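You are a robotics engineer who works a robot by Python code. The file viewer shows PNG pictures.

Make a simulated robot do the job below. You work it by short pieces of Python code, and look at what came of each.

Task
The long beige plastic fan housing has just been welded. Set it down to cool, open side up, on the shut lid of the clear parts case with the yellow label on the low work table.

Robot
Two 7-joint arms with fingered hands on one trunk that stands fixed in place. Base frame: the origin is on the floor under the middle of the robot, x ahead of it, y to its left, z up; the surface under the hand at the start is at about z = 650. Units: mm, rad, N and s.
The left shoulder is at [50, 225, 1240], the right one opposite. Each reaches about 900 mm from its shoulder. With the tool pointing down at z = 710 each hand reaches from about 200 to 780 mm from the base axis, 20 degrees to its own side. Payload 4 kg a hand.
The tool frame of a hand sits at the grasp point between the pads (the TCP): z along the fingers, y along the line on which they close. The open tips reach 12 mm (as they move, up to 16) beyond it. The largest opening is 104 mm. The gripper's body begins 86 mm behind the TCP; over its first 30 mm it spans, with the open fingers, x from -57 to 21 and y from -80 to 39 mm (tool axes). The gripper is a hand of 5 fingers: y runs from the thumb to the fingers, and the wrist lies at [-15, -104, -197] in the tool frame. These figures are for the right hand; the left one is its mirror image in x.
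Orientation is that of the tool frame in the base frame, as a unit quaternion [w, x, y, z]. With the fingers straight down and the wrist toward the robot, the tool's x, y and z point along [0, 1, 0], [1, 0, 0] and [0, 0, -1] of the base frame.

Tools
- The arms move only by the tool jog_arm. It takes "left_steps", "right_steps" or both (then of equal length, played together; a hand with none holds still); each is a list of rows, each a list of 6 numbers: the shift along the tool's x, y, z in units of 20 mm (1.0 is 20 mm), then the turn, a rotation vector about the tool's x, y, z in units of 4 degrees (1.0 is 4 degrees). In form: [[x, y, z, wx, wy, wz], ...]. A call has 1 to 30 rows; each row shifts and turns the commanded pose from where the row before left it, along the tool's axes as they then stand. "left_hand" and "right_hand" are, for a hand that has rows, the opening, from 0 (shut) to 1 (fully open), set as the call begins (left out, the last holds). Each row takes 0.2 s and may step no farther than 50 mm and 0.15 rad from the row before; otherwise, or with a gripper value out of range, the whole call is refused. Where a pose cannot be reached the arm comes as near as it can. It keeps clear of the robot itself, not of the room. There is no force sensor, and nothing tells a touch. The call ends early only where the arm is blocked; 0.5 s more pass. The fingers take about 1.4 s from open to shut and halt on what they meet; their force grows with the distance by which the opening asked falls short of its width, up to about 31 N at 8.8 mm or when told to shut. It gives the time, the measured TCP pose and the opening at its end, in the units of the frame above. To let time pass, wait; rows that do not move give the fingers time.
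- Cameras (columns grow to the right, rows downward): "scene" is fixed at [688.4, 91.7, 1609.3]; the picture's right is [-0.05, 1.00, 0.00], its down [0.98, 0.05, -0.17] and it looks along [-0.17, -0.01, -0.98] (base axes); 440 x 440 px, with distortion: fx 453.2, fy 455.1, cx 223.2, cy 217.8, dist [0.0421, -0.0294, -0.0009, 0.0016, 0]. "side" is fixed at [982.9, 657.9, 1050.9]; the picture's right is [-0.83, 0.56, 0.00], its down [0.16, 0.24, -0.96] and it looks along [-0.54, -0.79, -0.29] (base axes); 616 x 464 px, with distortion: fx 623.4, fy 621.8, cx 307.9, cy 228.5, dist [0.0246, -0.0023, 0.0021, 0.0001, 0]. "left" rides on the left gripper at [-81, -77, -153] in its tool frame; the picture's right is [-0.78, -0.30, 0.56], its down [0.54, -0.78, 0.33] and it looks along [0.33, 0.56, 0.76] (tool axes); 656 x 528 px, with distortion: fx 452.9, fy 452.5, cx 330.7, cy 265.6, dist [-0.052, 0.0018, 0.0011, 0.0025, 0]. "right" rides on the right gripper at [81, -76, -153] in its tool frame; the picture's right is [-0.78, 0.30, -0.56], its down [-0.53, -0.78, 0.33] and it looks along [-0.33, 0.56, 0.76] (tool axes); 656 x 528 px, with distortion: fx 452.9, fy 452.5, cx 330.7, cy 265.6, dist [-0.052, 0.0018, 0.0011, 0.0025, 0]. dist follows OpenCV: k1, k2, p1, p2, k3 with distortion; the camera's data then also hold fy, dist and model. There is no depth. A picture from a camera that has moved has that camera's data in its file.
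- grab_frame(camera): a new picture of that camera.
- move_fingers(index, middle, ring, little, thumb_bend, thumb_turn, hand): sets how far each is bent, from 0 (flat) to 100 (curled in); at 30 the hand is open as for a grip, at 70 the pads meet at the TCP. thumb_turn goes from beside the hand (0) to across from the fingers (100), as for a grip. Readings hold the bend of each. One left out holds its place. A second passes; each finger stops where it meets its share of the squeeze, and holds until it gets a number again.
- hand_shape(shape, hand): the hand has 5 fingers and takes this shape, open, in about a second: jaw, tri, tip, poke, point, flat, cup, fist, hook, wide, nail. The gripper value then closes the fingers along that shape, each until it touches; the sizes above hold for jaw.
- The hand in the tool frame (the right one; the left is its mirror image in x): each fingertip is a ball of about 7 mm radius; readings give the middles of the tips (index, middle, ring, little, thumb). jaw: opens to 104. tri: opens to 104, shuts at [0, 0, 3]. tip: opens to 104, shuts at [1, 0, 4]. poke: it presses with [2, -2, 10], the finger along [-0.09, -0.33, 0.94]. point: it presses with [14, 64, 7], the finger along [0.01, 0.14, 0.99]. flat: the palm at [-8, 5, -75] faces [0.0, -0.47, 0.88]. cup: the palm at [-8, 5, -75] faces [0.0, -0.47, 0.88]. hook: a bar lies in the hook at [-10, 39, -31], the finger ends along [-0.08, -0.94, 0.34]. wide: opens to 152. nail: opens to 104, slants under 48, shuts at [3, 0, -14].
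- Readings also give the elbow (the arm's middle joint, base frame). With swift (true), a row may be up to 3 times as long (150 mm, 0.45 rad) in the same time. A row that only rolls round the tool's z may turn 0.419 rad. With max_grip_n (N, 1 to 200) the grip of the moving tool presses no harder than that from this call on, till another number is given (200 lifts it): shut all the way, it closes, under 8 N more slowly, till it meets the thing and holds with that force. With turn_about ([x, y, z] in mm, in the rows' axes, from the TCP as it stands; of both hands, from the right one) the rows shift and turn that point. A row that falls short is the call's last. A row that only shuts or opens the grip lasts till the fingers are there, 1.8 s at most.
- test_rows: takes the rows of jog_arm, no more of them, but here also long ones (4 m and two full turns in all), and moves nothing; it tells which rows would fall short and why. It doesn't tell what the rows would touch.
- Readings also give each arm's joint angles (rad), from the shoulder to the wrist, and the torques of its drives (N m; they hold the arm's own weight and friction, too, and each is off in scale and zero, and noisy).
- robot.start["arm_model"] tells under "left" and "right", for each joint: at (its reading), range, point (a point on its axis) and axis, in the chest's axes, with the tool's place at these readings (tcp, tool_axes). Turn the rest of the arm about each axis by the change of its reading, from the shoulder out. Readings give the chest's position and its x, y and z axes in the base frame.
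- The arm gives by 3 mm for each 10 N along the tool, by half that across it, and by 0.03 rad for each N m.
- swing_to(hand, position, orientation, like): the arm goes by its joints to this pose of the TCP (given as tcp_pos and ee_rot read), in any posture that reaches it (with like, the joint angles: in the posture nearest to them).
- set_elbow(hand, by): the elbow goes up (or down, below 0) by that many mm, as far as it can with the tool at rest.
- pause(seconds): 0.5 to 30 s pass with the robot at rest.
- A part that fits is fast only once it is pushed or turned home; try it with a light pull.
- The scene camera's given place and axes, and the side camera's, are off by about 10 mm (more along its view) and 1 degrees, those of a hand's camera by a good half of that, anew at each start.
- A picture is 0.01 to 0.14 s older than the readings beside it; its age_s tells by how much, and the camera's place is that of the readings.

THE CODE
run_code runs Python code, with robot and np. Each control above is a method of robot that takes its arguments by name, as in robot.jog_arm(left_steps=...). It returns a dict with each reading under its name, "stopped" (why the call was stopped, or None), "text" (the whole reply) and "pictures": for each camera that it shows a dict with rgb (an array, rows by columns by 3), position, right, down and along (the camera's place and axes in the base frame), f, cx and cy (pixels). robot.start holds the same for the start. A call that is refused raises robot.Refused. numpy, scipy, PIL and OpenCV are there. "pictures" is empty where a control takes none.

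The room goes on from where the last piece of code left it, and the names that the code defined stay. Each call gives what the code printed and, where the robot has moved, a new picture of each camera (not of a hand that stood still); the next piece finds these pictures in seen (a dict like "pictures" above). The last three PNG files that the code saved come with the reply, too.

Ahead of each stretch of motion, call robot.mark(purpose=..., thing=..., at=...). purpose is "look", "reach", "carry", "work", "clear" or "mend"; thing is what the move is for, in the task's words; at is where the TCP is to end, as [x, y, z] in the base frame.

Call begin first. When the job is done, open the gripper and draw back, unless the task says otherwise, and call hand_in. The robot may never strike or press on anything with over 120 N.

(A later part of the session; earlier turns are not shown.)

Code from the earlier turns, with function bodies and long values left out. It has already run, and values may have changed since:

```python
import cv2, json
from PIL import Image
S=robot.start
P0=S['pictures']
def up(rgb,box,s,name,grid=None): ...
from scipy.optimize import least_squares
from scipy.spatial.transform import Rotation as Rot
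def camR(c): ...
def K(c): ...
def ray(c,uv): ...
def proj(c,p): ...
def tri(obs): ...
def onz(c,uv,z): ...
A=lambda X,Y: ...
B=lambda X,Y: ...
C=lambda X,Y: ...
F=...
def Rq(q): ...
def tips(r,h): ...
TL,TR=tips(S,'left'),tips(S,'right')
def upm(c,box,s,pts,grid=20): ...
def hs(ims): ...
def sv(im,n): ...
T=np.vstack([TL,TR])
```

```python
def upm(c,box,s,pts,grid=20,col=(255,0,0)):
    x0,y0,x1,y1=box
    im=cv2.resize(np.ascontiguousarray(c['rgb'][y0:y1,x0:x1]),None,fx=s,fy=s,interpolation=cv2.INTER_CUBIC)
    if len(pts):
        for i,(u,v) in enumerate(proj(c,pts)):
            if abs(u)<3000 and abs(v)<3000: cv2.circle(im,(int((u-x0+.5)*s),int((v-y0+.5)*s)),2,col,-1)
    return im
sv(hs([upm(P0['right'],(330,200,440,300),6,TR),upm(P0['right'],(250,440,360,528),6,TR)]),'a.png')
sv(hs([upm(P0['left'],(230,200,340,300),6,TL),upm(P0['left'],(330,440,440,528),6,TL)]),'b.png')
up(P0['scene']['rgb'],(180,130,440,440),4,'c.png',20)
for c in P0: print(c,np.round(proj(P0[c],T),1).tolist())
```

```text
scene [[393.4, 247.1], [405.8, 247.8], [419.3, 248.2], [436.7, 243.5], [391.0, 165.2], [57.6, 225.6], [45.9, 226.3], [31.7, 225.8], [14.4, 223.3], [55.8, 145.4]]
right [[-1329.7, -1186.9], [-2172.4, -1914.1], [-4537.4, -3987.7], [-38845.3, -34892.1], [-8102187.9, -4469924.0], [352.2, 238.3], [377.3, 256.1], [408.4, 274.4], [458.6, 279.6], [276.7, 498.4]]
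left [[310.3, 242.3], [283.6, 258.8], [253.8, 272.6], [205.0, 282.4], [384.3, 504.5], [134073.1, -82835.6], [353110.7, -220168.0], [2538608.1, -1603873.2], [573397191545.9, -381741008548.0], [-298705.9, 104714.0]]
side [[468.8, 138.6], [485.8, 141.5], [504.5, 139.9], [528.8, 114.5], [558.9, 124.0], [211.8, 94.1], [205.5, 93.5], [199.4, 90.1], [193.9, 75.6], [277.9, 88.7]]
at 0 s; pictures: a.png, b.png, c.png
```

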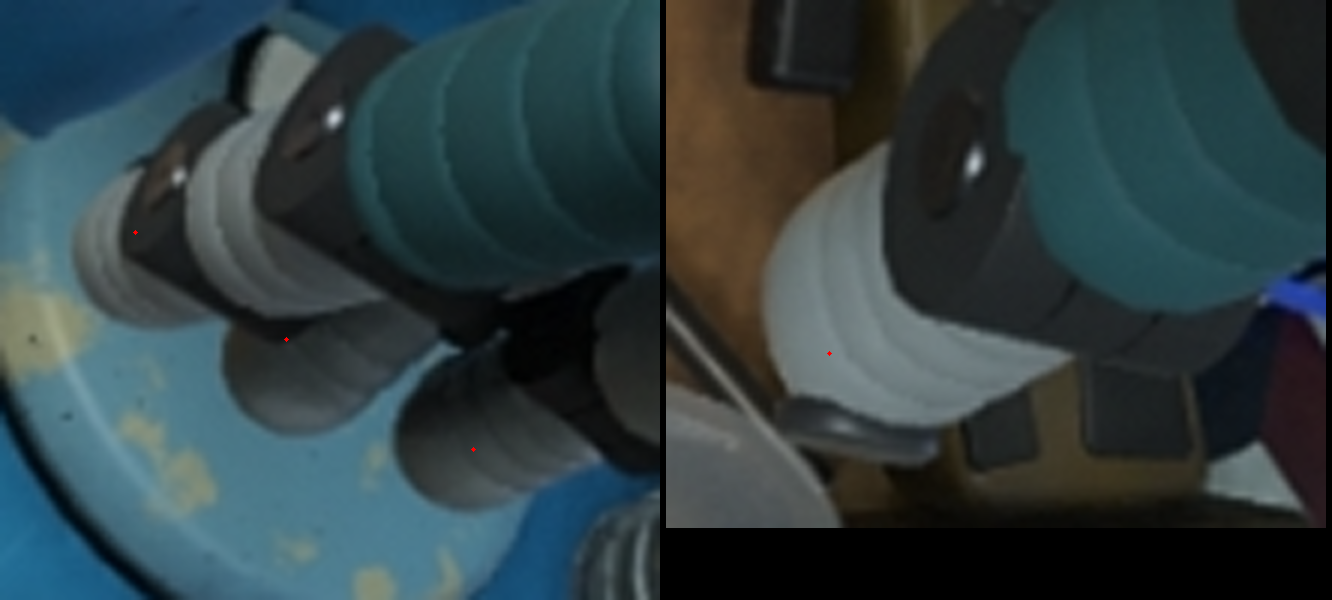

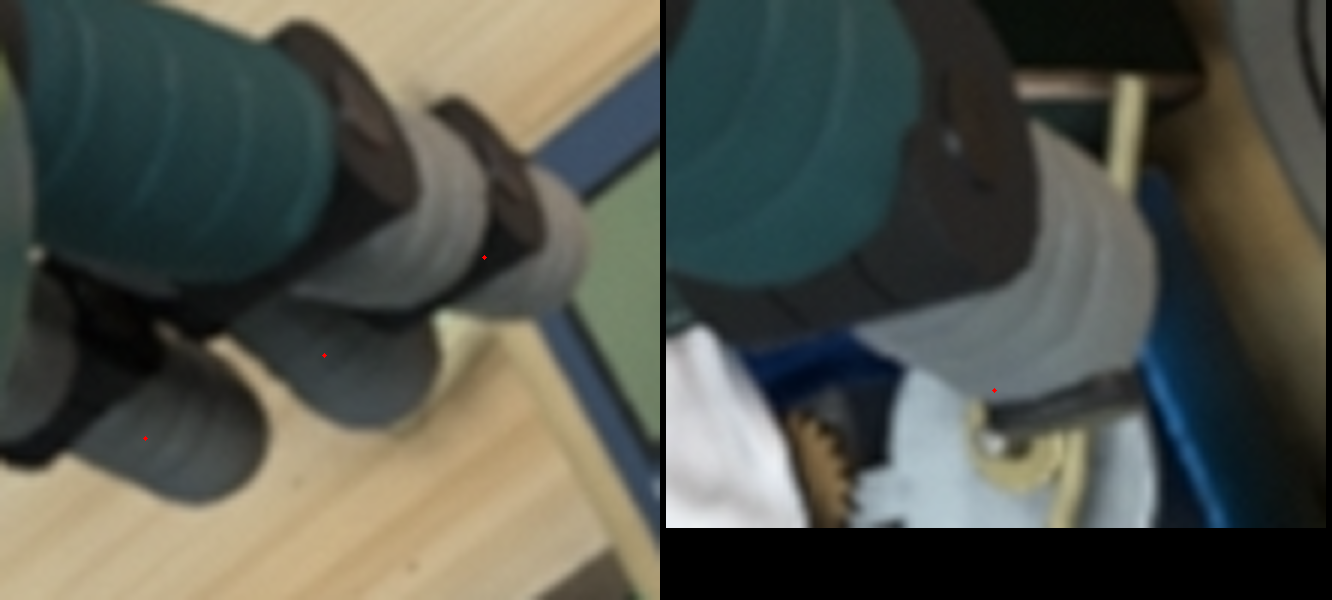

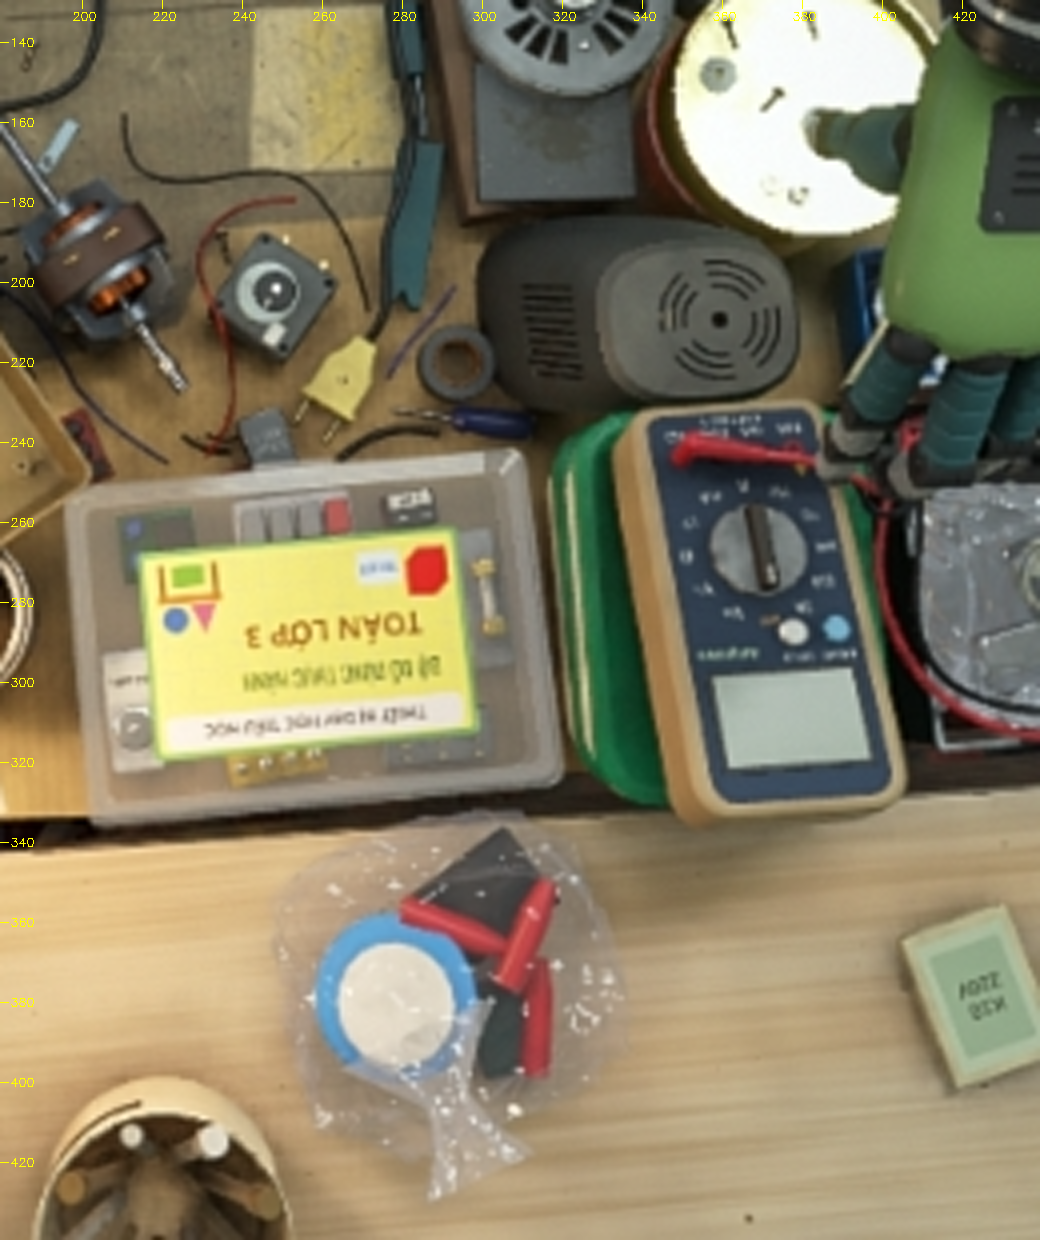

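```python
L=lambda X,Y:(400+X/4-.5,40+Y/4-.5)
A2=lambda X,Y:(180+X/4-.5,130+Y/4-.5)
B2=lambda X,Y:(X/4-.5,Y/4-.5)
C2=lambda X,Y:(200+X/3-.5,Y/3-.5)
def z(x0,y0,s): return lambda X,Y:(x0+X/s-.5,y0+Y/s-.5)
F['lab2']['left']=L(952,332);F['lab3']['left']=L(393,735)
F['lab4']={'scene':A(937,367),'left':L(640,1031)}
F['hex']={'scene':A(906,410),'left':L(644,924)}
F['tape']={'scene':A2(396,1005),'left':L(299,218),'side':B(238,850)}
F['redbtn']={'scene':A(817,355),'left':L(896,955)}
F['grey']={'scene':A2(719,319),'left':(470.5,442.5)}
F['wbtn']={'scene':A2(793,631),'left':(366.5,274.5),'side':(438,345)}
F['bbtn']={'scene':A2(837,628),'left':(349.5,286.5),'side':(456,352)}
F['plug']={'scene':A(299,90),'right':(62,430),'side':B(829,432)}
F['coin']={'scene':A(614,570),'right':C(243,42)}
F.pop('woodc')
known=[('side',TR[0],z(180,50,6)(183,265)),('side',TR[4],z(180,50,6)(583,240))]
for i,uv in enumerate([(116,372),(224,400),(339,375),(482,222),(662,280)]): known.append(('side',TL[i],z(445,80,6)(*uv)))
known+=[('scene',TR[0],z(0,170,8)(410,415)),('scene',TL[0],z(370,140,8)(152,840))]
for i,uv in enumerate([(145,255),(295,365),(466,440)]): known.append(('right',TR[i],z(330,200,6)(*uv)))
known.append(('right',TR[4],z(250,440,6)(200,305)))
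for i,uv in enumerate([(520,245),(368,357),(196,433)]): known.append(('left',TL[i],z(230,200,6)(*uv)))
known.append(('left',TL[4],z(330,440,6)(390,292)))
cams=['scene','side','right','left']
def adj(c,d):
    R=camR(c); U,_,Vt=np.linalg.svd(R); R=U@Vt
    o=dict(c); o['position']=np.array(c['position'])+R.T@d[:3]
    R2=Rot.from_rotvec(d[3:]).as_matrix()@R
    o['right'],o['down'],o['along']=R2; return o
names=list(F)
X0=np.array([tri([(P0[c],uv) for c,uv in F[k].items()])[0] for k in names])
def res(x,verbose=False):
    D=x[:24].reshape(4,6);X=x[24:].reshape(-1,3)
    cs={c:adj(P0[c],D[i]) for i,c in enumerate(cams)}
    r=[]
    for i,c in enumerate(cams):
        s=1 if i<2 else .55
        r+=list(D[i,:3]/(np.array([7,7,12])*s))+list(D[i,3:]/(0.012*s))
    for k,p in zip(names,X):
        e=[(proj(cs[c],p)[0]-uv) for c,uv in F[k].items()]
        if verbose: print(k,np.round(p,1),np.round(e,1).tolist())
        r+=list(np.ravel(e)/0.6)
    for c,p,uv in known:
        e=proj(cs[c],p)[0]-uv
        if verbose: print(c,np.round(e,1))
        r+=list(e/(1.3 if c in('scene','side') else 3.5))
    return np.array(r)
sol=least_squares(res,np.r_[np.zeros(24),X0.ravel()],loss='soft_l1',x_scale=np.r_[np.tile([1,1,1,.002,.002,.002],4),np.ones(X0.size)])
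res(sol.x,True)
D={c:sol.x[6*i:6*i+6] for i,c in enumerate(cams)}
for c in cams: print(c,np.round(D[c][:3],1),np.round(np.degrees(D[c][3:]),2))
Q0={c:adj(P0[c],D[c]) for c in cams}
```

```text
orange [648.6 -66.5 765.8] [[-0.1, 0.2], [-0.1, -0.1], [-0.2, 0.1]]
bossA [557.8 -12.2 755.6] [[-0.9, -0.3], [-0.3, 0.1], [-0.2, -0.1]]
bossB [606.   25.6 752.8] [[-0.2, 0.1], [-0.1, -0.0]]
brown [ 670.7 -153.9  759.8] [[-0.3, -0.1], [-0.2, 0.1]]
cornerNear [524.6  -9.1 770.5] [[-0.1, 0.1], [0.1, -0.0]]
cornerFar [609.8  60.4 771.2] [[0.2, -0.4], [-0.3, 0.0]]
chip [765.4 -68.7 747.9] [[0.0, 0.4], [0.3, -0.0], [0.1, 0.1]]
bluedot [671.6 102.4 703.9] [[-0.3, -0.2], [0.2, 0.1], [0.1, -0.2]]
lab1 [640.7  82.1 704.4] [[-0.1, 0.2], [0.1, -0.0]]
lab2 [739.8  97.6 704.3] [[0.0, 0.0], [-0.2, -0.2], [0.0, 0.2]]
lab3 [716.3 254.  705.4] [[0.1, -0.0], [0.5, 0.2], [0.1, -0.8]]
lab4 [617.9 239.  703.6] [[-0.5, -0.2], [-0.2, 0.0]]
hex [640.5 226.2 703.6] [[0.4, 0.2], [0.2, -0.0]]
tape [835.2 209.3 760.4] [[-0.2, -0.3], [-0.2, -0.2], [0.1, 0.1]]
redbtn [614.9 183.  684.9] [[0.5, 0.3], [0.2, 0.0]]
grey [519.5 346.9 774. ] [[-0.1, -0.0], [-0.0, 0.0]]
wbtn [662.6 362.7 830.3] [[0.3, -0.0], [-0.1, 1.1], [-1.3, -0.1]]
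bbtn [660.5 380.1 831.6] [[-0.0, 0.1], [0.0, 0.0], [0.0, -0.0]]
plug [489.4 -95.8 662.9] [[0.4, 0.2], [0.2, 0.1], [0.2, -0.1]]
coin [726.5  86.1 680.8] [[0.4, -0.2], [0.2, 0.0]]
side [0.3 0.8]
side [-0.3 -0.1]
side [ 1.5 -0.8]
side [ 0.3 -2.5]
side [-0.3  0.3]
side [0.  0.7]
side [0.5 0.5]
scene [ 0.4 -1.5]
scene [-0.7 -0.1]
right [0.3 0.3]
right [-0.5 -1.3]
right [1.  3.4]
right [ 2.3 -1.5]
left [1.1 1.4]
left [ 0.7 -1.6]
left [ 0.7 -1.2]
left [-4.9 -2.5]
scene [-1.  -4.   2.4] [ 0.89 -0.71  0.55]
side [ 1.6 -0.3 -1.7] [-0.05 -0.12  0.33]
right [ -0.6  -1.8 -10.1] [ 0.09  0.22 -0.44]
left [ -4.4   1.  -11.6] [-0.02 -0.35  0.06]
at 0 s; pictures: none, as the robot has not moved
```

```python
def ortho(c,zz,xr,yr,s=2.5,grid=50):
    xs=np.arange(xr[0],xr[1],1/s);ys=np.arange(yr[0],yr[1],1/s)
    X,Y=np.meshgrid(xs,ys,indexing='ij')
    q=(np.stack([X,Y,np.full_like(X,zz)],-1)-c['position'])@camR(c).T
    x=q[...,0]/q[...,2];y=q[...,1]/q[...,2];k1,k2,p1,p2,k3=c['dist'];r2=x*x+y*y
    f=1+k1*r2+k2*r2*r2
    u=(x*f+2*p1*x*y+p2*(r2+2*x*x))*c['f']+c['cx'];v=(y*f+p1*(r2+2*y*y)+2*p2*x*y)*c['fy']+c['cy']
    u[(q[...,2]<=0)|(r2>2)]=-10
    im=cv2.remap(c['rgb'],u.astype('f4'),v.astype('f4'),cv2.INTER_CUBIC)
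    ov=im.copy()
    for gx in range(int(np.ceil(xr[0]/grid))*grid,xr[1],grid):
        r=int((gx-xr[0])*s);cv2.line(ov,(0,r),(im.shape[1],r),(255,255,255),1);cv2.putText(im,str(gx),(2,r-2),0,.45,(255,255,0),1);cv2.putText(ov,str(gx),(2,r-2),0,.45,(255,255,0),1)
    for gy in range(int(np.ceil(yr[0]/grid))*grid,yr[1],grid):
        r=int((gy-yr[0])*s);cv2.line(ov,(r,0),(r,im.shape[0]),(255,255,255),1);cv2.putText(im,str(gy),(r+2,12),0,.45,(255,255,0),1);cv2.putText(ov,str(gy),(r+2,12),0,.45,(255,255,0),1)
    return cv2.addWeighted(im,.7,ov,.3,0)
sv(hs([ortho(Q0['scene'],771,(480,820),(-230,100),2),ortho(Q0['right'],771,(480,820),(-230,100),2)]),'a.png')
sv(ortho(Q0['side'],771,(480,820),(-230,100),2),'b.png')
sv(hs([ortho(Q0['scene'],704,(520,830),(0,360),2),ortho(Q0['left'],704,(520,830),(0,360),2)]),'c.png')
```

```text
at 0 s; pictures: a.png, b.png, c.png
```

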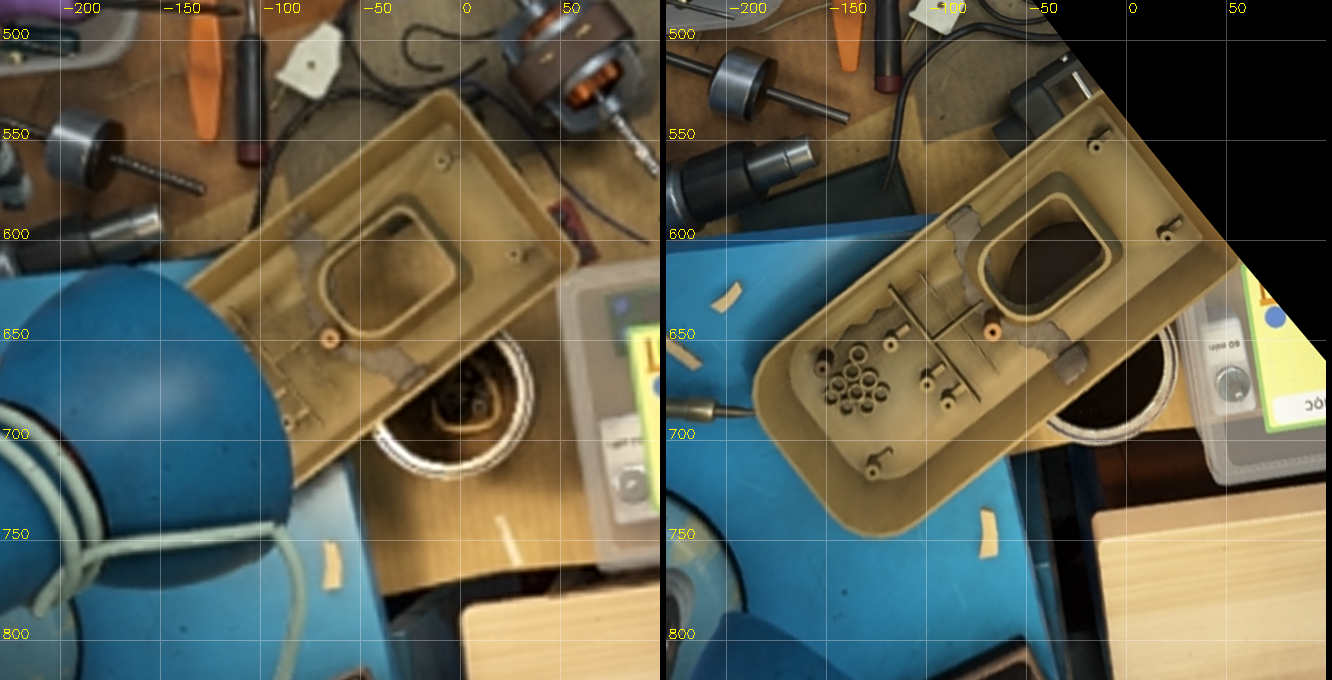

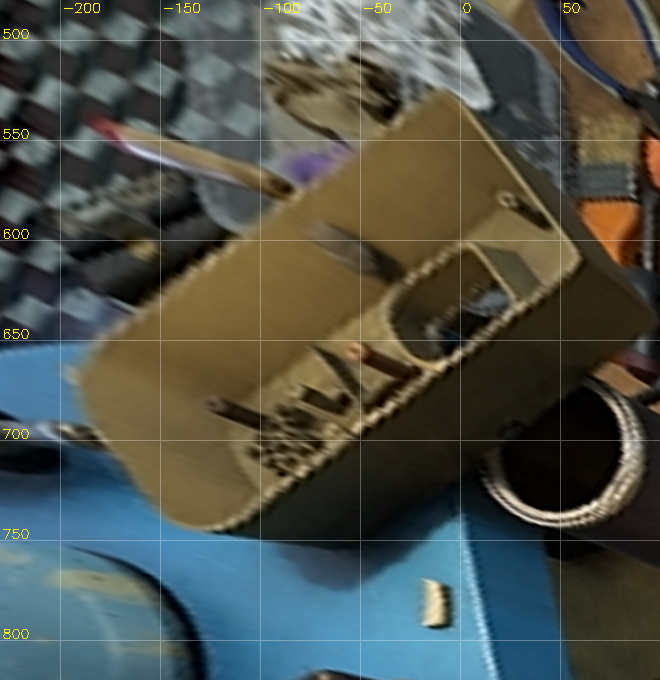

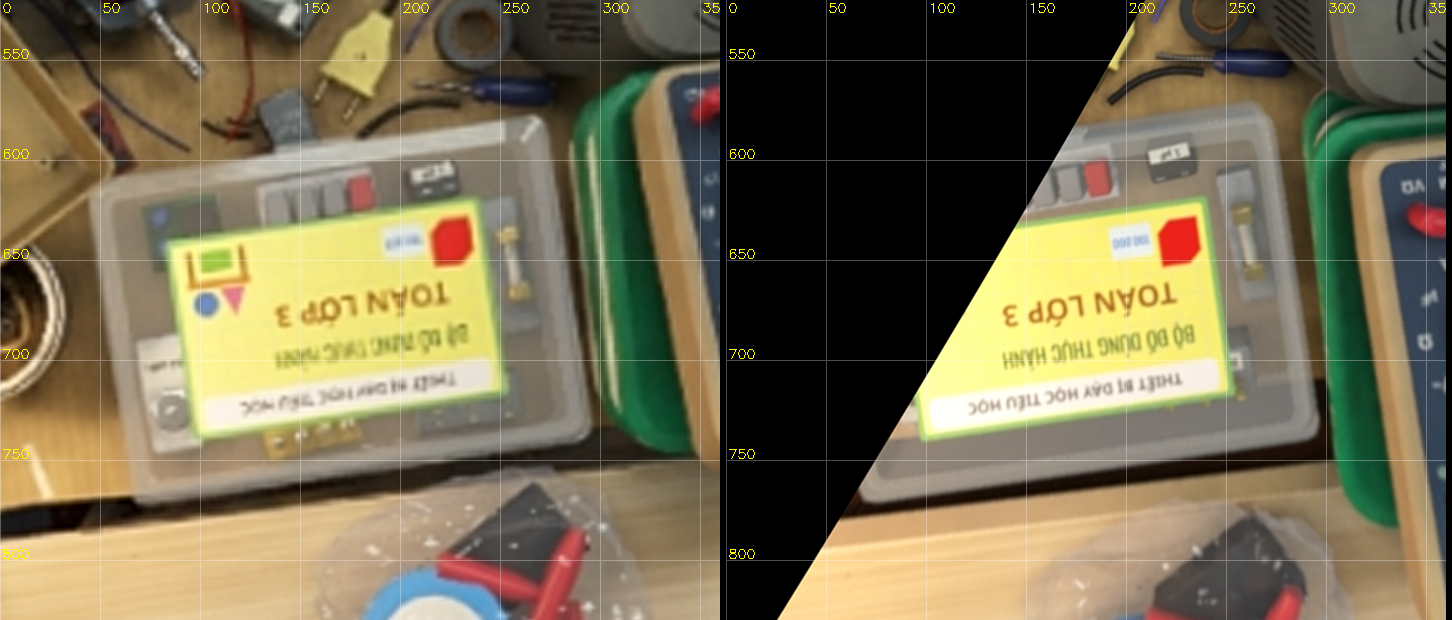

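```python
def circ(c,n,r,N=360):
    n=np.array(n,float);n/=np.linalg.norm(n);a=np.cross(n,[1,0,0]);a/=np.linalg.norm(a);b=np.cross(n,a)
    t=np.linspace(0,2*np.pi,N,endpoint=False);return np.array(c)+r*(np.outer(np.cos(t),a)+np.outer(np.sin(t),b))
def dcurve(c,pts3,uvs):
    P=proj(c,pts3);Pn=np.roll(P,-1,0);out=[]
    for uv in uvs:
        d=Pn-P;t=np.clip(((uv-P)*d).sum(1)/((d*d).sum(1)+1e-9),0,1);out.append(np.linalg.norm(P+d*t[:,None]-uv,axis=1).min())
    return np.array(out)
rim_side=[B2(*p) for p in [(818,400),(780,396),(700,428),(600,490),(520,570),(484,635),(500,650),(600,612),(720,535),(800,455)]]
rim_right=[C2(*p) for p in [(208,100),(222,200),(260,360),(300,480),(350,590),(395,660)]]
rim_scene=[A(*p) for p in [(150,325),(200,385),(230,450),(240,510),(232,575),(100,297)]]
def f(x):
    c=circ(x[:3],[x[3],x[4],-1],x[5])
    return np.r_[dcurve(Q0['side'],c,rim_side),dcurve(Q0['right'],c,rim_right),dcurve(Q0['scene'],c,rim_scene)]
s=least_squares(f,[690,-100,940,-.2,.6,60]);print(np.round(s.x,2),np.round(s.fun,1))
lampc=s.x[:3];lampn=np.array([s.x[3],s.x[4],-1]);lampn/=np.linalg.norm(lampn);lampr=s.x[5]
LR=circ(lampc,lampn,lampr)
for i in range(0,360,30): print(np.round(LR[i]))
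# can
can_scene=[A(*p) for p in [(333,495),(360,532),(420,550),(480,528),(512,470),(505,420),(485,390)]]
can_right=[C(*p) for p in [(280,225),(320,160),(390,125),(460,118),(560,142),(630,200),(665,260)]]
can_side=[B(*p) for p in [(338,425),(360,395),(400,380),(380,468),(470,478),(570,462),(618,420)]]
def f(x):
    c=circ(x[:3],[0,0,1],x[3])
    return np.r_[dcurve(Q0['side'],c,can_side),dcurve(Q0['right'],c,can_right),dcurve(Q0['scene'],c,can_scene)]
s=least_squares(f,[680,-5,745,42]);print('can',np.round(s.x,2),np.round(s.fun,1));can=s.x
# housing rim
def rrect(L_,W,r1,r2,N=12):
    P=[]
    for (cx,cy,r,a0) in [(L_/2-r2,W/2-r2,r2,0),(-L_/2+r1,W/2-r1,r1,90),(-L_/2+r1,-W/2+r1,r1,180),(L_/2-r2,-W/2+r2,r2,270)]:
        for a in np.radians(np.linspace(a0,a0+90,N)): P.append([cx+r*np.cos(a),cy+r*np.sin(a),0])
    return np.array(P)
h_scene=[A(*p) for p in [(150,316),(250,248),(350,180),(425,129),(452,133),(510,222),(568,305),(566,324),(470,396),(350,474),(245,549)]]
h_right=[C(*p) for p in [(30,221),(300,238),(600,260),(900,288),(1010,302),(1080,340),(1118,410),(1140,520),(1157,630),(1130,700),(1060,737),(800,752),(500,765),(200,779),(20,785)]]
h_side=[B(*p) for p in [(131,258),(170,222),(230,194),(310,180),(500,202),(700,227),(878,246),(840,302),(790,357),(600,336),(400,309),(200,283)]]
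def hrim(x): return rrect(x[6],x[7],5,x[8])@Rot.from_euler('ZYX',x[3:6]).as_matrix().T+x[:3]
def f(x):
    c=hrim(x)
    return np.r_[dcurve(Q0['side'],c,h_side),dcurve(Q0['right'],c,h_right),dcurve(Q0['scene'],c,h_scene)]
s=least_squares(f,[642,-68,771,np.radians(-51),0,0,241,112,28],x_scale=[1,1,1,.01,.01,.01,1,1,1]);print('housing',np.round(s.x,2),np.degrees(s.x[3:6]),np.round(s.fun,1));H0=s.x
sv(upm(Q0['side'],(100,200,330,320),6,np.vstack([hrim(H0),circ(can[:3],[0,0,1],can[3],40)])),'a.png')
up(P0['side']['rgb'],(280,280,616,464),4,'b.png',20)
```

```text
[ 6.8927e+02 -9.8510e+01  9.3934e+02 -5.1000e-01  6.8000e-01  6.5450e+01] [1.2 0.5 0.2 1.1 0.3 0.5 0.3 0.5 0.3 0.1 0.4 0.5 0.  0.1 0.6 0.4 0.6 0.4
 0.5 0.1 0.2 0.4]
[ 689. -153.  902.]
[ 659. -152.  918.]
[ 637. -138.  939.]
[ 629. -113.  960.]
[637. -84. 976.]
[659. -59. 982.]
[689. -45. 976.]
[719. -45. 961.]
[742. -59. 940.]
[750. -84. 918.]
[ 742. -113.  903.]
[ 719. -138.  897.]
can [676.95  -9.47 742.38  43.77] [0.  1.  0.5 0.2 0.1 0.6 0.4 0.  0.1 0.4 0.3 0.5 0.3 0.6 0.1 0.1 0.3 0.4
 0.4 0.  0.1]
housing [ 6.4000e+02 -6.8360e+01  7.7192e+02 -9.0000e-01 -2.0000e-02  1.0000e-02
  2.4175e+02  1.1314e+02  3.1730e+01] [-51.76390637  -0.99247456   0.35960231] [0.1 0.7 0.  0.1 0.3 0.2 0.6 0.4 0.3 0.6 0.3 0.3 1.6 0.  0.9 0.4 0.3 0.2
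 0.6 0.  0.2 0.1 0.6 1.  0.3 0.1 0.9 0.7 0.4 0.2 0.  0.5 0.3 0.1 0.1 1.2
 0.1 0.5]
at 0 s; pictures: a.png, b.png
```

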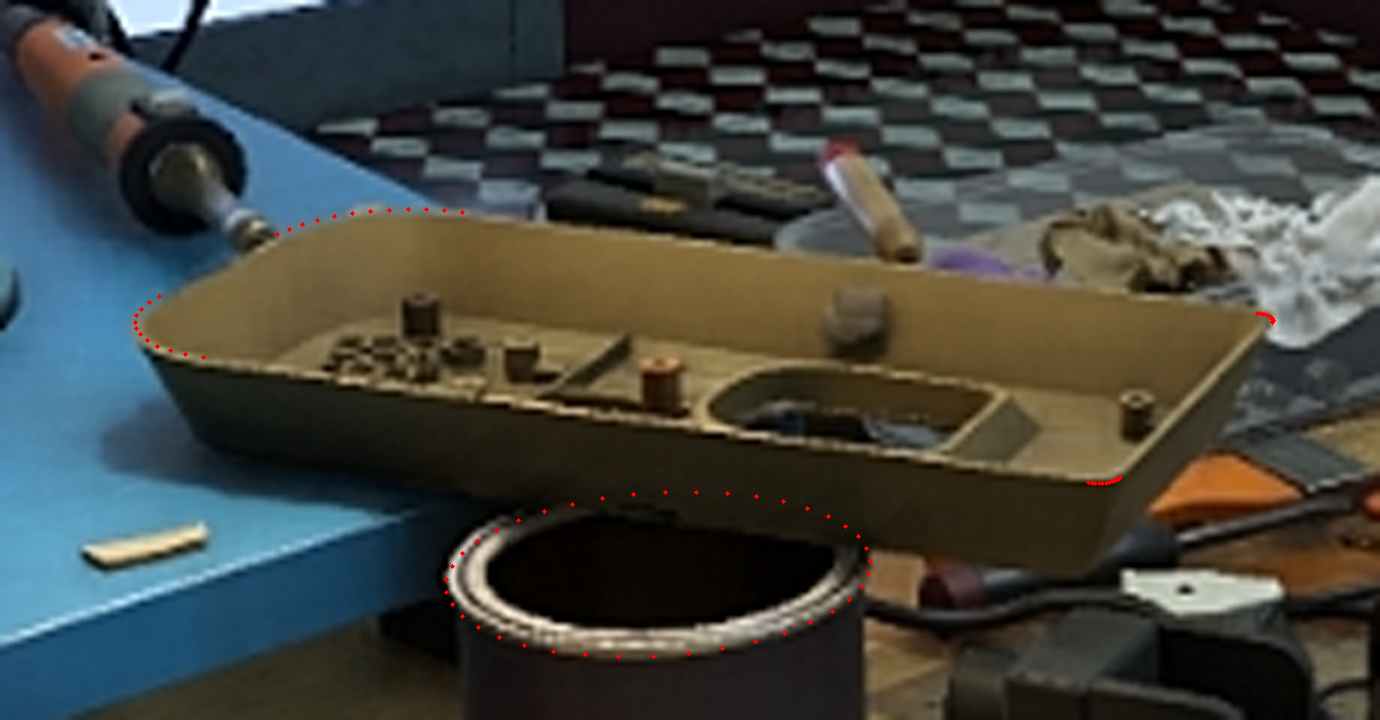

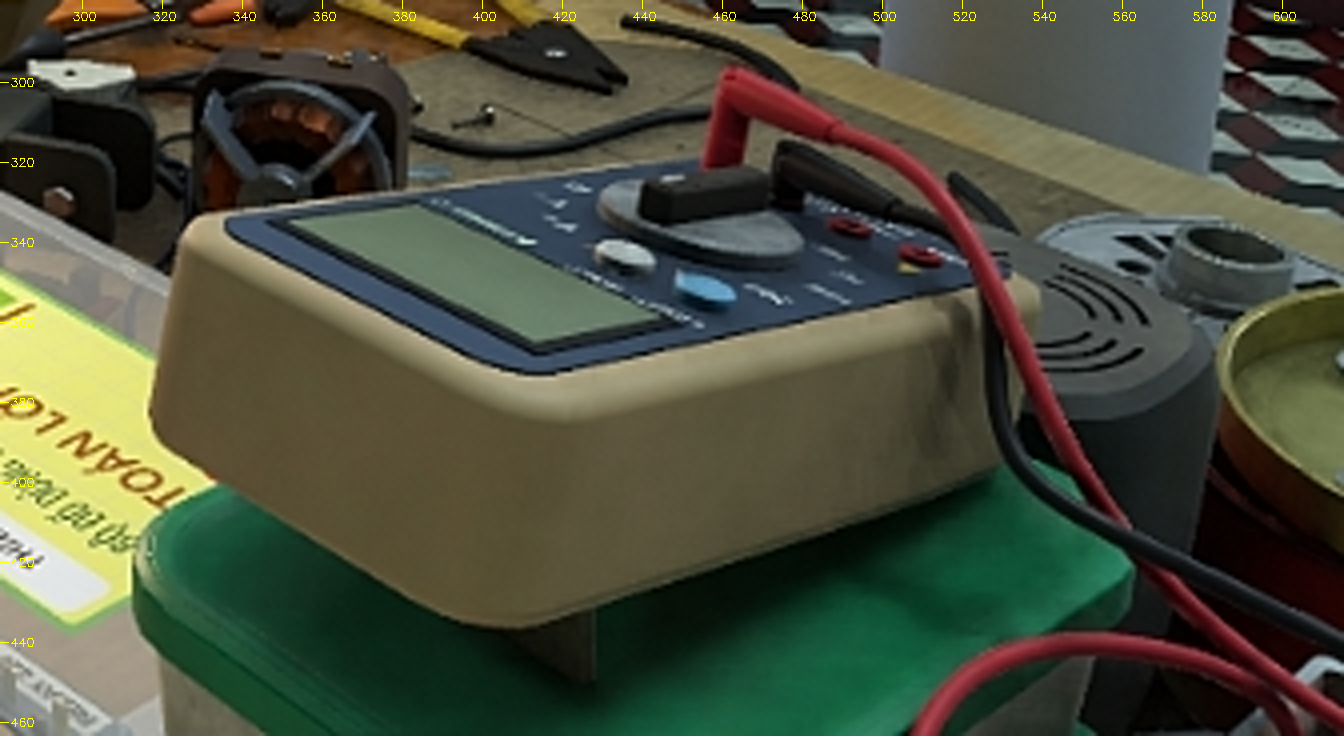

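```python
ims=[]
for zz in (712,770):
    ims.append(hs([ortho(Q0[c],zz,(560,780),(250,370),3,grid=20) for c in ('scene','left','side')]))
sv(np.vstack(ims),'a.png')
# housing bottom corners from side view
Rh=Rot.from_euler('ZYX',H0[3:6]).as_matrix()
def toH(p): return Rh.T@(np.array(p)-H0[:3])
Z=z(100,200,6)
for zz in (740,742,744,746):
    print(zz,[np.round(toH(onz(Q0['side'],Z(*uv),zz)),1) for uv in [(1092,570),(900,547),(400,487),(205,445)]])
# inner floor from right camera
for zz in (745,747,749):
    print(zz,[np.round(toH(onz(Q0['right'],C(*uv),zz)),1) for uv in [(47,320),(600,352),(42,750),(1060,520)]])
print('weld',[np.round(toH(onz(Q0['right'],C(*uv),762)),1) for uv in [(500,292),(580,292),(525,742),(603,742)]])
```

```text
740 [array([-107.8,   31.5,  -30.3]), array([-64.5,  32.7, -31. ]), array([ 54.5,  35.8, -33.1]), array([109.9,  26.8, -34. ])]
742 [array([-109.4,   35.9,  -28.3]), array([-66.3,  37.1, -29. ]), array([ 51.9,  40.2, -31.1]), array([106.9,  31.3, -32. ])]
744 [array([-111. ,   40.4,  -26.3]), array([-68.2,  41.6, -27. ]), array([ 49.2,  44.6, -29.1]), array([103.9,  35.8, -29.9])]
746 [array([-112.6,   44.8,  -24.3]), array([-70.1,  46. , -25. ]), array([ 46.6,  49. , -27. ]), array([100.9,  40.2, -27.9])]
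745 [array([-110. ,   46.7,  -25.3]), array([ -0. ,  47.9, -27.2]), array([-110. ,  -43.2,  -24.7]), array([114.1,   8.4, -29. ])]
747 [array([-109.9,   45.7,  -23.3]), array([ -0.5,  46.9, -25.2]), array([-110. ,  -43.7,  -22.7]), array([113. ,   7.7, -26.9])]
749 [array([-109.9,   44.7,  -21.3]), array([ -1. ,  45.9, -23.2]), array([-109.9,  -44.2,  -20.7]), array([111.9,   6.9, -24.9])]
weld [array([-24.8,  52.5,  -9.8]), array([ -7.6,  54.2, -10.1]), array([-26. , -49.9,  -9.2]), array([-10.6, -50.6,  -9.4])]
at 0 s; pictures: a.png
```

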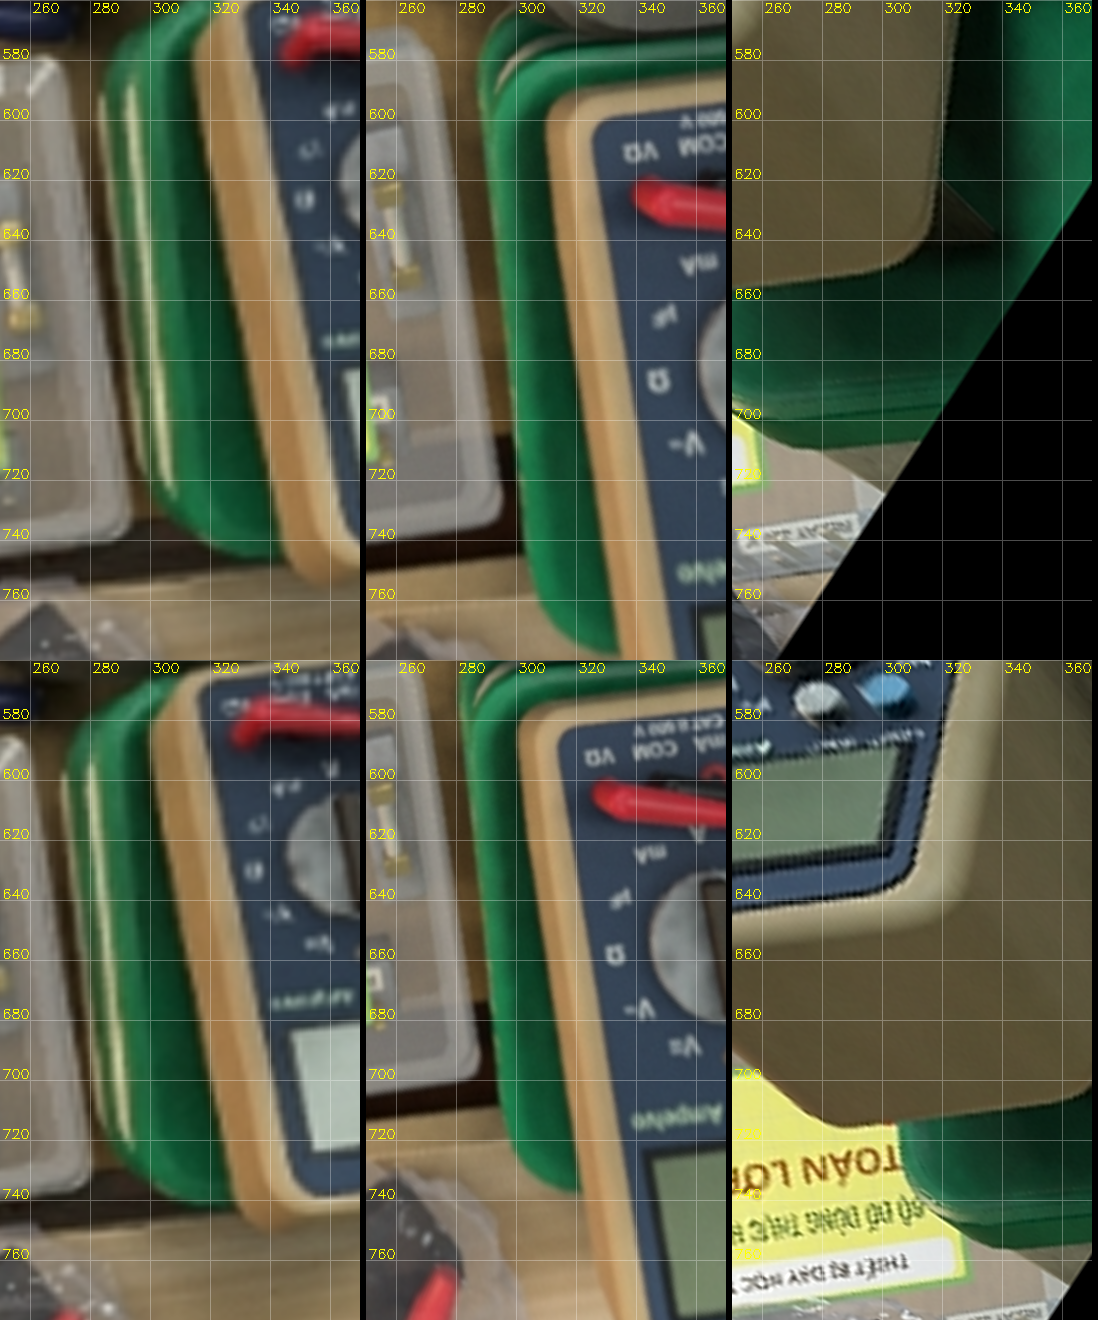

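```python
sv(hs([upm(Q0['scene'],(0,20,120,180),6,[Q0['right']['position']]),upm(Q0['scene'],(320,50,440,210),6,[Q0['left']['position']])]),'a.png')
from scipy.spatial.transform import Slerp
def pose(r,h='left'): return np.array(r[h+'_tcp_pos'],float),Rq(r[h+'_ee_rot'])
def rows_from(p,R,poses):
    out=[]
    for p2,R2 in poses:
        out.append(list(R.T@(p2-p)/20)+list(np.degrees(Rot.from_matrix(R.T@R2).as_rotvec())/4));p,R=p2,R2
    return [[float(a) for a in r] for r in out]
yaw=H0[3];u=np.array([np.cos(yaw),np.sin(yaw),0]);v=np.array([-np.sin(yaw),np.cos(yaw),0]);ez=np.array([0,0,1.])
R00=np.column_stack([-u,v,-ez]);print(np.linalg.det(R00))
def Rgrasp(th,ph): return R00@Rot.from_euler('y',-th,degrees=True).as_matrix()@Rot.from_euler('x',-ph,degrees=True).as_matrix()
Rg=Rgrasp(12,2);pg=H0[:3]-42*u;pg[2]=764
print(np.round(Rg,3),pg)
print('tips',np.round(pg+np.array([[-6,63,2],[11,63,2],[28,63,-1],[43,61,-20],[0,-63,0]])@Rg.T,1))
print('cam',pg+Rg@[-81,-77,-153],'wrist',pg+Rg@[15,-104,-197])
p0,R0=pose(S)
ppre=pg-35*u+65*ez
print(robot.test_rows(left_steps=rows_from(p0,R0,[(ppre,Rg),(pg,Rg),(pg+15*ez,Rg)]))['text'])
```

```text
1.0
[[-0.605  0.78   0.156]
 [ 0.768  0.624 -0.142]
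 [-0.208  0.034 -0.978]] [614.00395785 -35.37331072 764.        ]
tips [[667.1  -0.9 765.4]
 [656.8  12.1 761.9]
 [646.1  25.6 761.3]
 [632.5  38.6 776.7]
 [564.8 -74.7 761.8]]
cam [ 579.07157893 -124.0050528   927.77772498] wrist [493.01727483 -60.87128235 949.90878402]
every row is in reach
left fingertips at the last pose, as now bent (base frame): [[664.0, -5.0, 780.0], [655.0, 9.0, 775.0], [644.0, 23.0, 775.0], [630.0, 35.0, 791.0], [569.0, -73.0, 775.0]]
at 0 s; pictures: scene, side, a.png
```

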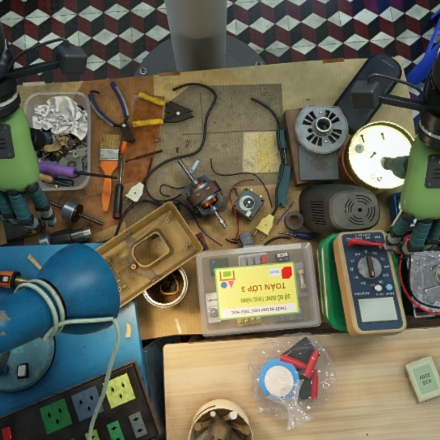

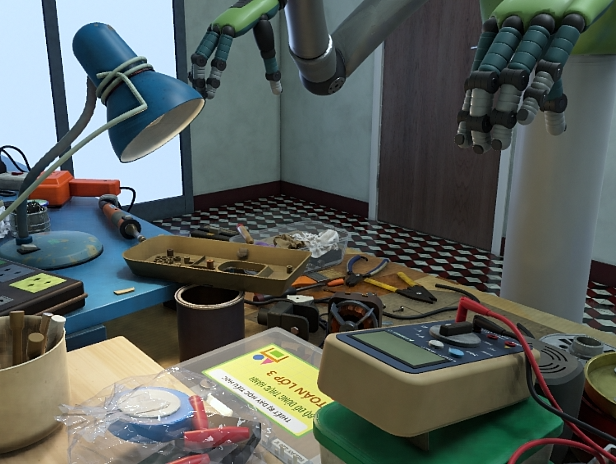

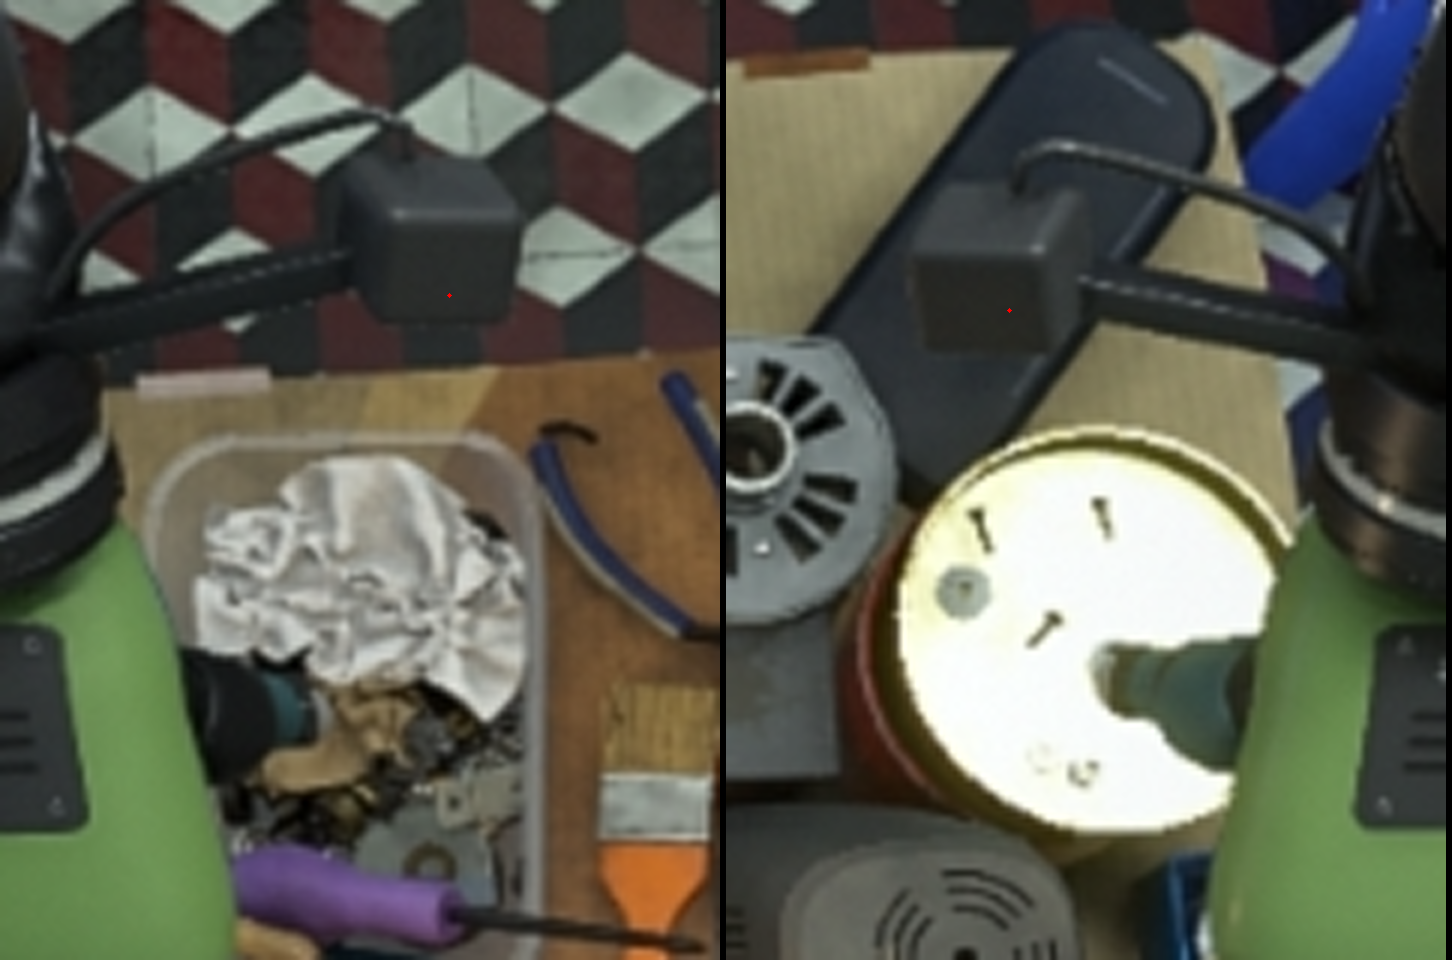

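```python
def bez(P,n=400):
    P=np.array(P,float);t=np.linspace(0,1,n)[:,None]
    from math import comb
    k=len(P)-1
    return sum(comb(k,i)*(1-t)**(k-i)*t**i*P[i] for i in range(k+1))
def path(ctrl,Ra,Rb,n,rot=(0,1),ease=True):
    Cv=bez(ctrl);s=np.r_[0,np.cumsum(np.linalg.norm(np.diff(Cv,axis=0),axis=1))];s/=s[-1]
    sl=Slerp([0,1],Rot.from_matrix([Ra,Rb]));out=[]
    for i in range(1,n+1):
        t=i/n;e=(1-np.cos(np.pi*t))/2*.75+.25*t if ease else t
        p=np.array([np.interp(e,s,Cv[:,j]) for j in range(3)])
        out.append((p,sl(np.clip((e-rot[0])/(rot[1]-rot[0]),0,1)).as_matrix()))
    return out
def show(r):
    for k in ['stopped','clock','left_tcp_pos','left_ee_rot','left_opening','left_bend','left_fingertips','left_joint angles','left_joint torques','left_elbow']: print(k,r.get(k))
cp,cR=p0.copy(),R0.copy()
def go(poses,**kw):
    global cp,cR
    r=robot.jog_arm(left_steps=rows_from(cp,cR,poses),**kw);cp,cR=poses[-1];return r
ppre=pg-30*u+60*ez
pl=path([p0,(560,150,950),ppre-30*u+55*ez,ppre],R0,Rg,15,rot=(0,.9))
print(np.round([p for p,_ in pl]))
t=robot.test_rows(left_steps=rows_from(cp,cR,pl))['text'];print(t)
assert 'every row is in reach' in t
robot.mark(purpose='reach',thing='long beige plastic fan housing',at=[float(a) for a in pg])
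r=robot.hand_shape(shape='wide',hand='left');show(r)
r=go(pl);show(r);r1=r
print(cp)
```

```text
[[549. 317. 978.]
 [550. 302. 975.]
 [552. 281. 971.]
 [554. 255. 965.]
 [556. 225. 957.]
 [559. 193. 947.]
 [562. 159. 936.]
 [566. 125. 922.]
 [570.  92. 908.]
 [575.  63. 892.]
 [580.  37. 875.]
 [584.  16. 859.]
 [589.   2. 844.]
 [593.  -8. 832.]
 [595. -12. 824.]]
every row is in reach
left fingertips at the last pose, as now bent (base frame): [[645.0, 19.0, 825.0], [636.0, 32.0, 820.0], [626.0, 47.0, 821.0], [612.0, 59.0, 836.0], [550.0, -49.0, 820.0]]
stopped None
clock 0.9
left_tcp_pos [548.8, 327.0, 979.2]
left_ee_rot [0.0, 0.679, 0.734, 0.0]
left_opening 149.2
left_bend [15.0, 17.0, 16.0, 5.0, 0.0, 100.0]
left_fingertips [[-6.7, 82.3, -12.5], [11.3, 82.1, -13.0], [28.2, 79.5, -12.5], [45.5, 73.9, -34.2], [-0.1, -83.7, -14.3]]
left_joint angles [0.459, 0.721, -0.216, 1.953, 0.593, -1.569, 0.468]
left_joint torques [13.28, 7.52, 5.28, 4.48, -0.42, 0.79, 0.09]
left_elbow [188.0, 453.6, 1012.2]
stopped None
clock 4.4
left_tcp_pos [594.1, -11.3, 823.4]
left_ee_rot [0.101, 0.435, 0.894, -0.029]
left_opening 152.0
left_bend [14.0, 16.0, 13.0, 0.0, 0.0, 100.0]
left_fingertips [[-6.1, 82.9, -14.7], [10.6, 83.0, -13.6], [27.8, 84.1, -17.4], [46.4, 77.4, -37.9], [0.2, -83.0, -14.9]]
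left_joint angles [0.59, -0.014, -0.852, 1.384, -0.239, -1.55, 1.529]
left_joint torques [15.27, -4.38, 3.01, 6.8, -0.74, 0.29, 0.03]
left_elbow [253.5, 204.6, 957.2]
[595.4368581  -11.80929565 824.        ]
at 4 s; pictures: scene, left, side
```

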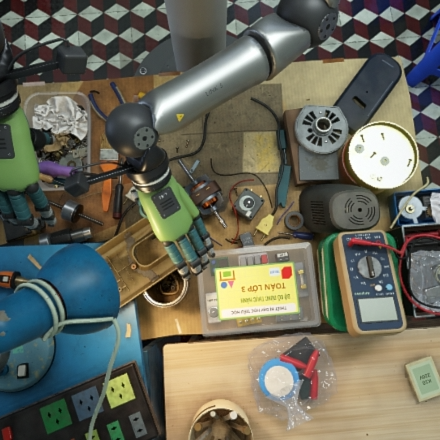

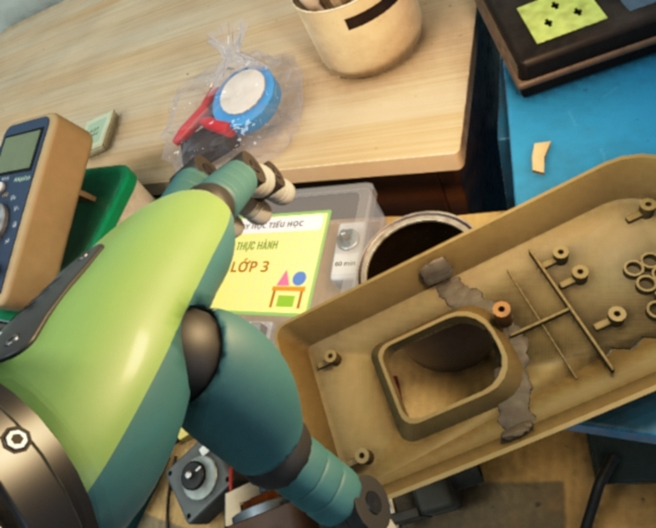

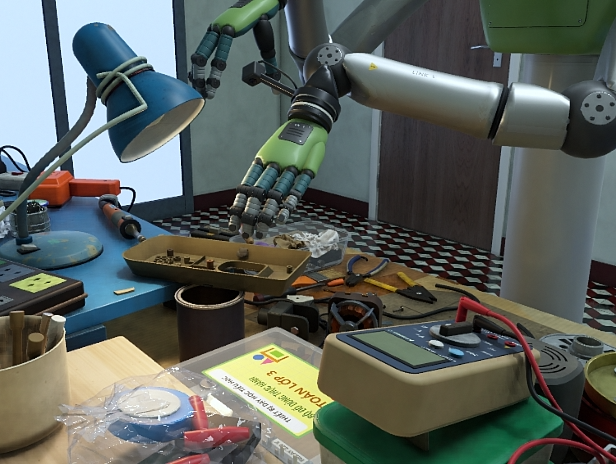

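```python
P1=dict(seen);Q1={c:adj(P1[c],D[c]) for c in P1}
def dense(P,k=8):
    Pn=np.roll(P,-1,0);return np.vstack([P+(Pn-P)*t for t in np.linspace(0,1,k,endpoint=False)])
X=dict(zip(names,sol.x[24:].reshape(-1,3)))
pts=np.vstack([dense(hrim(H0),12),circ(can[:3],[0,0,1],can[3],60),[X[k] for k in ['orange','bossA','bossB','chip','bluedot','lab1','lab2','coin','tape']],tips(r1,'left')])
sv(upm(Q1['left'],(240,120,656,528),3,pts),'a.png')
sv(upm(Q1['side'],(180,130,340,310),6,tips(r1,'left')),'b.png')
up(P1['left']['rgb'],(240,120,656,528),3,'c.png',20)
```

```text
at 4 s; pictures: a.png, b.png, c.png
```

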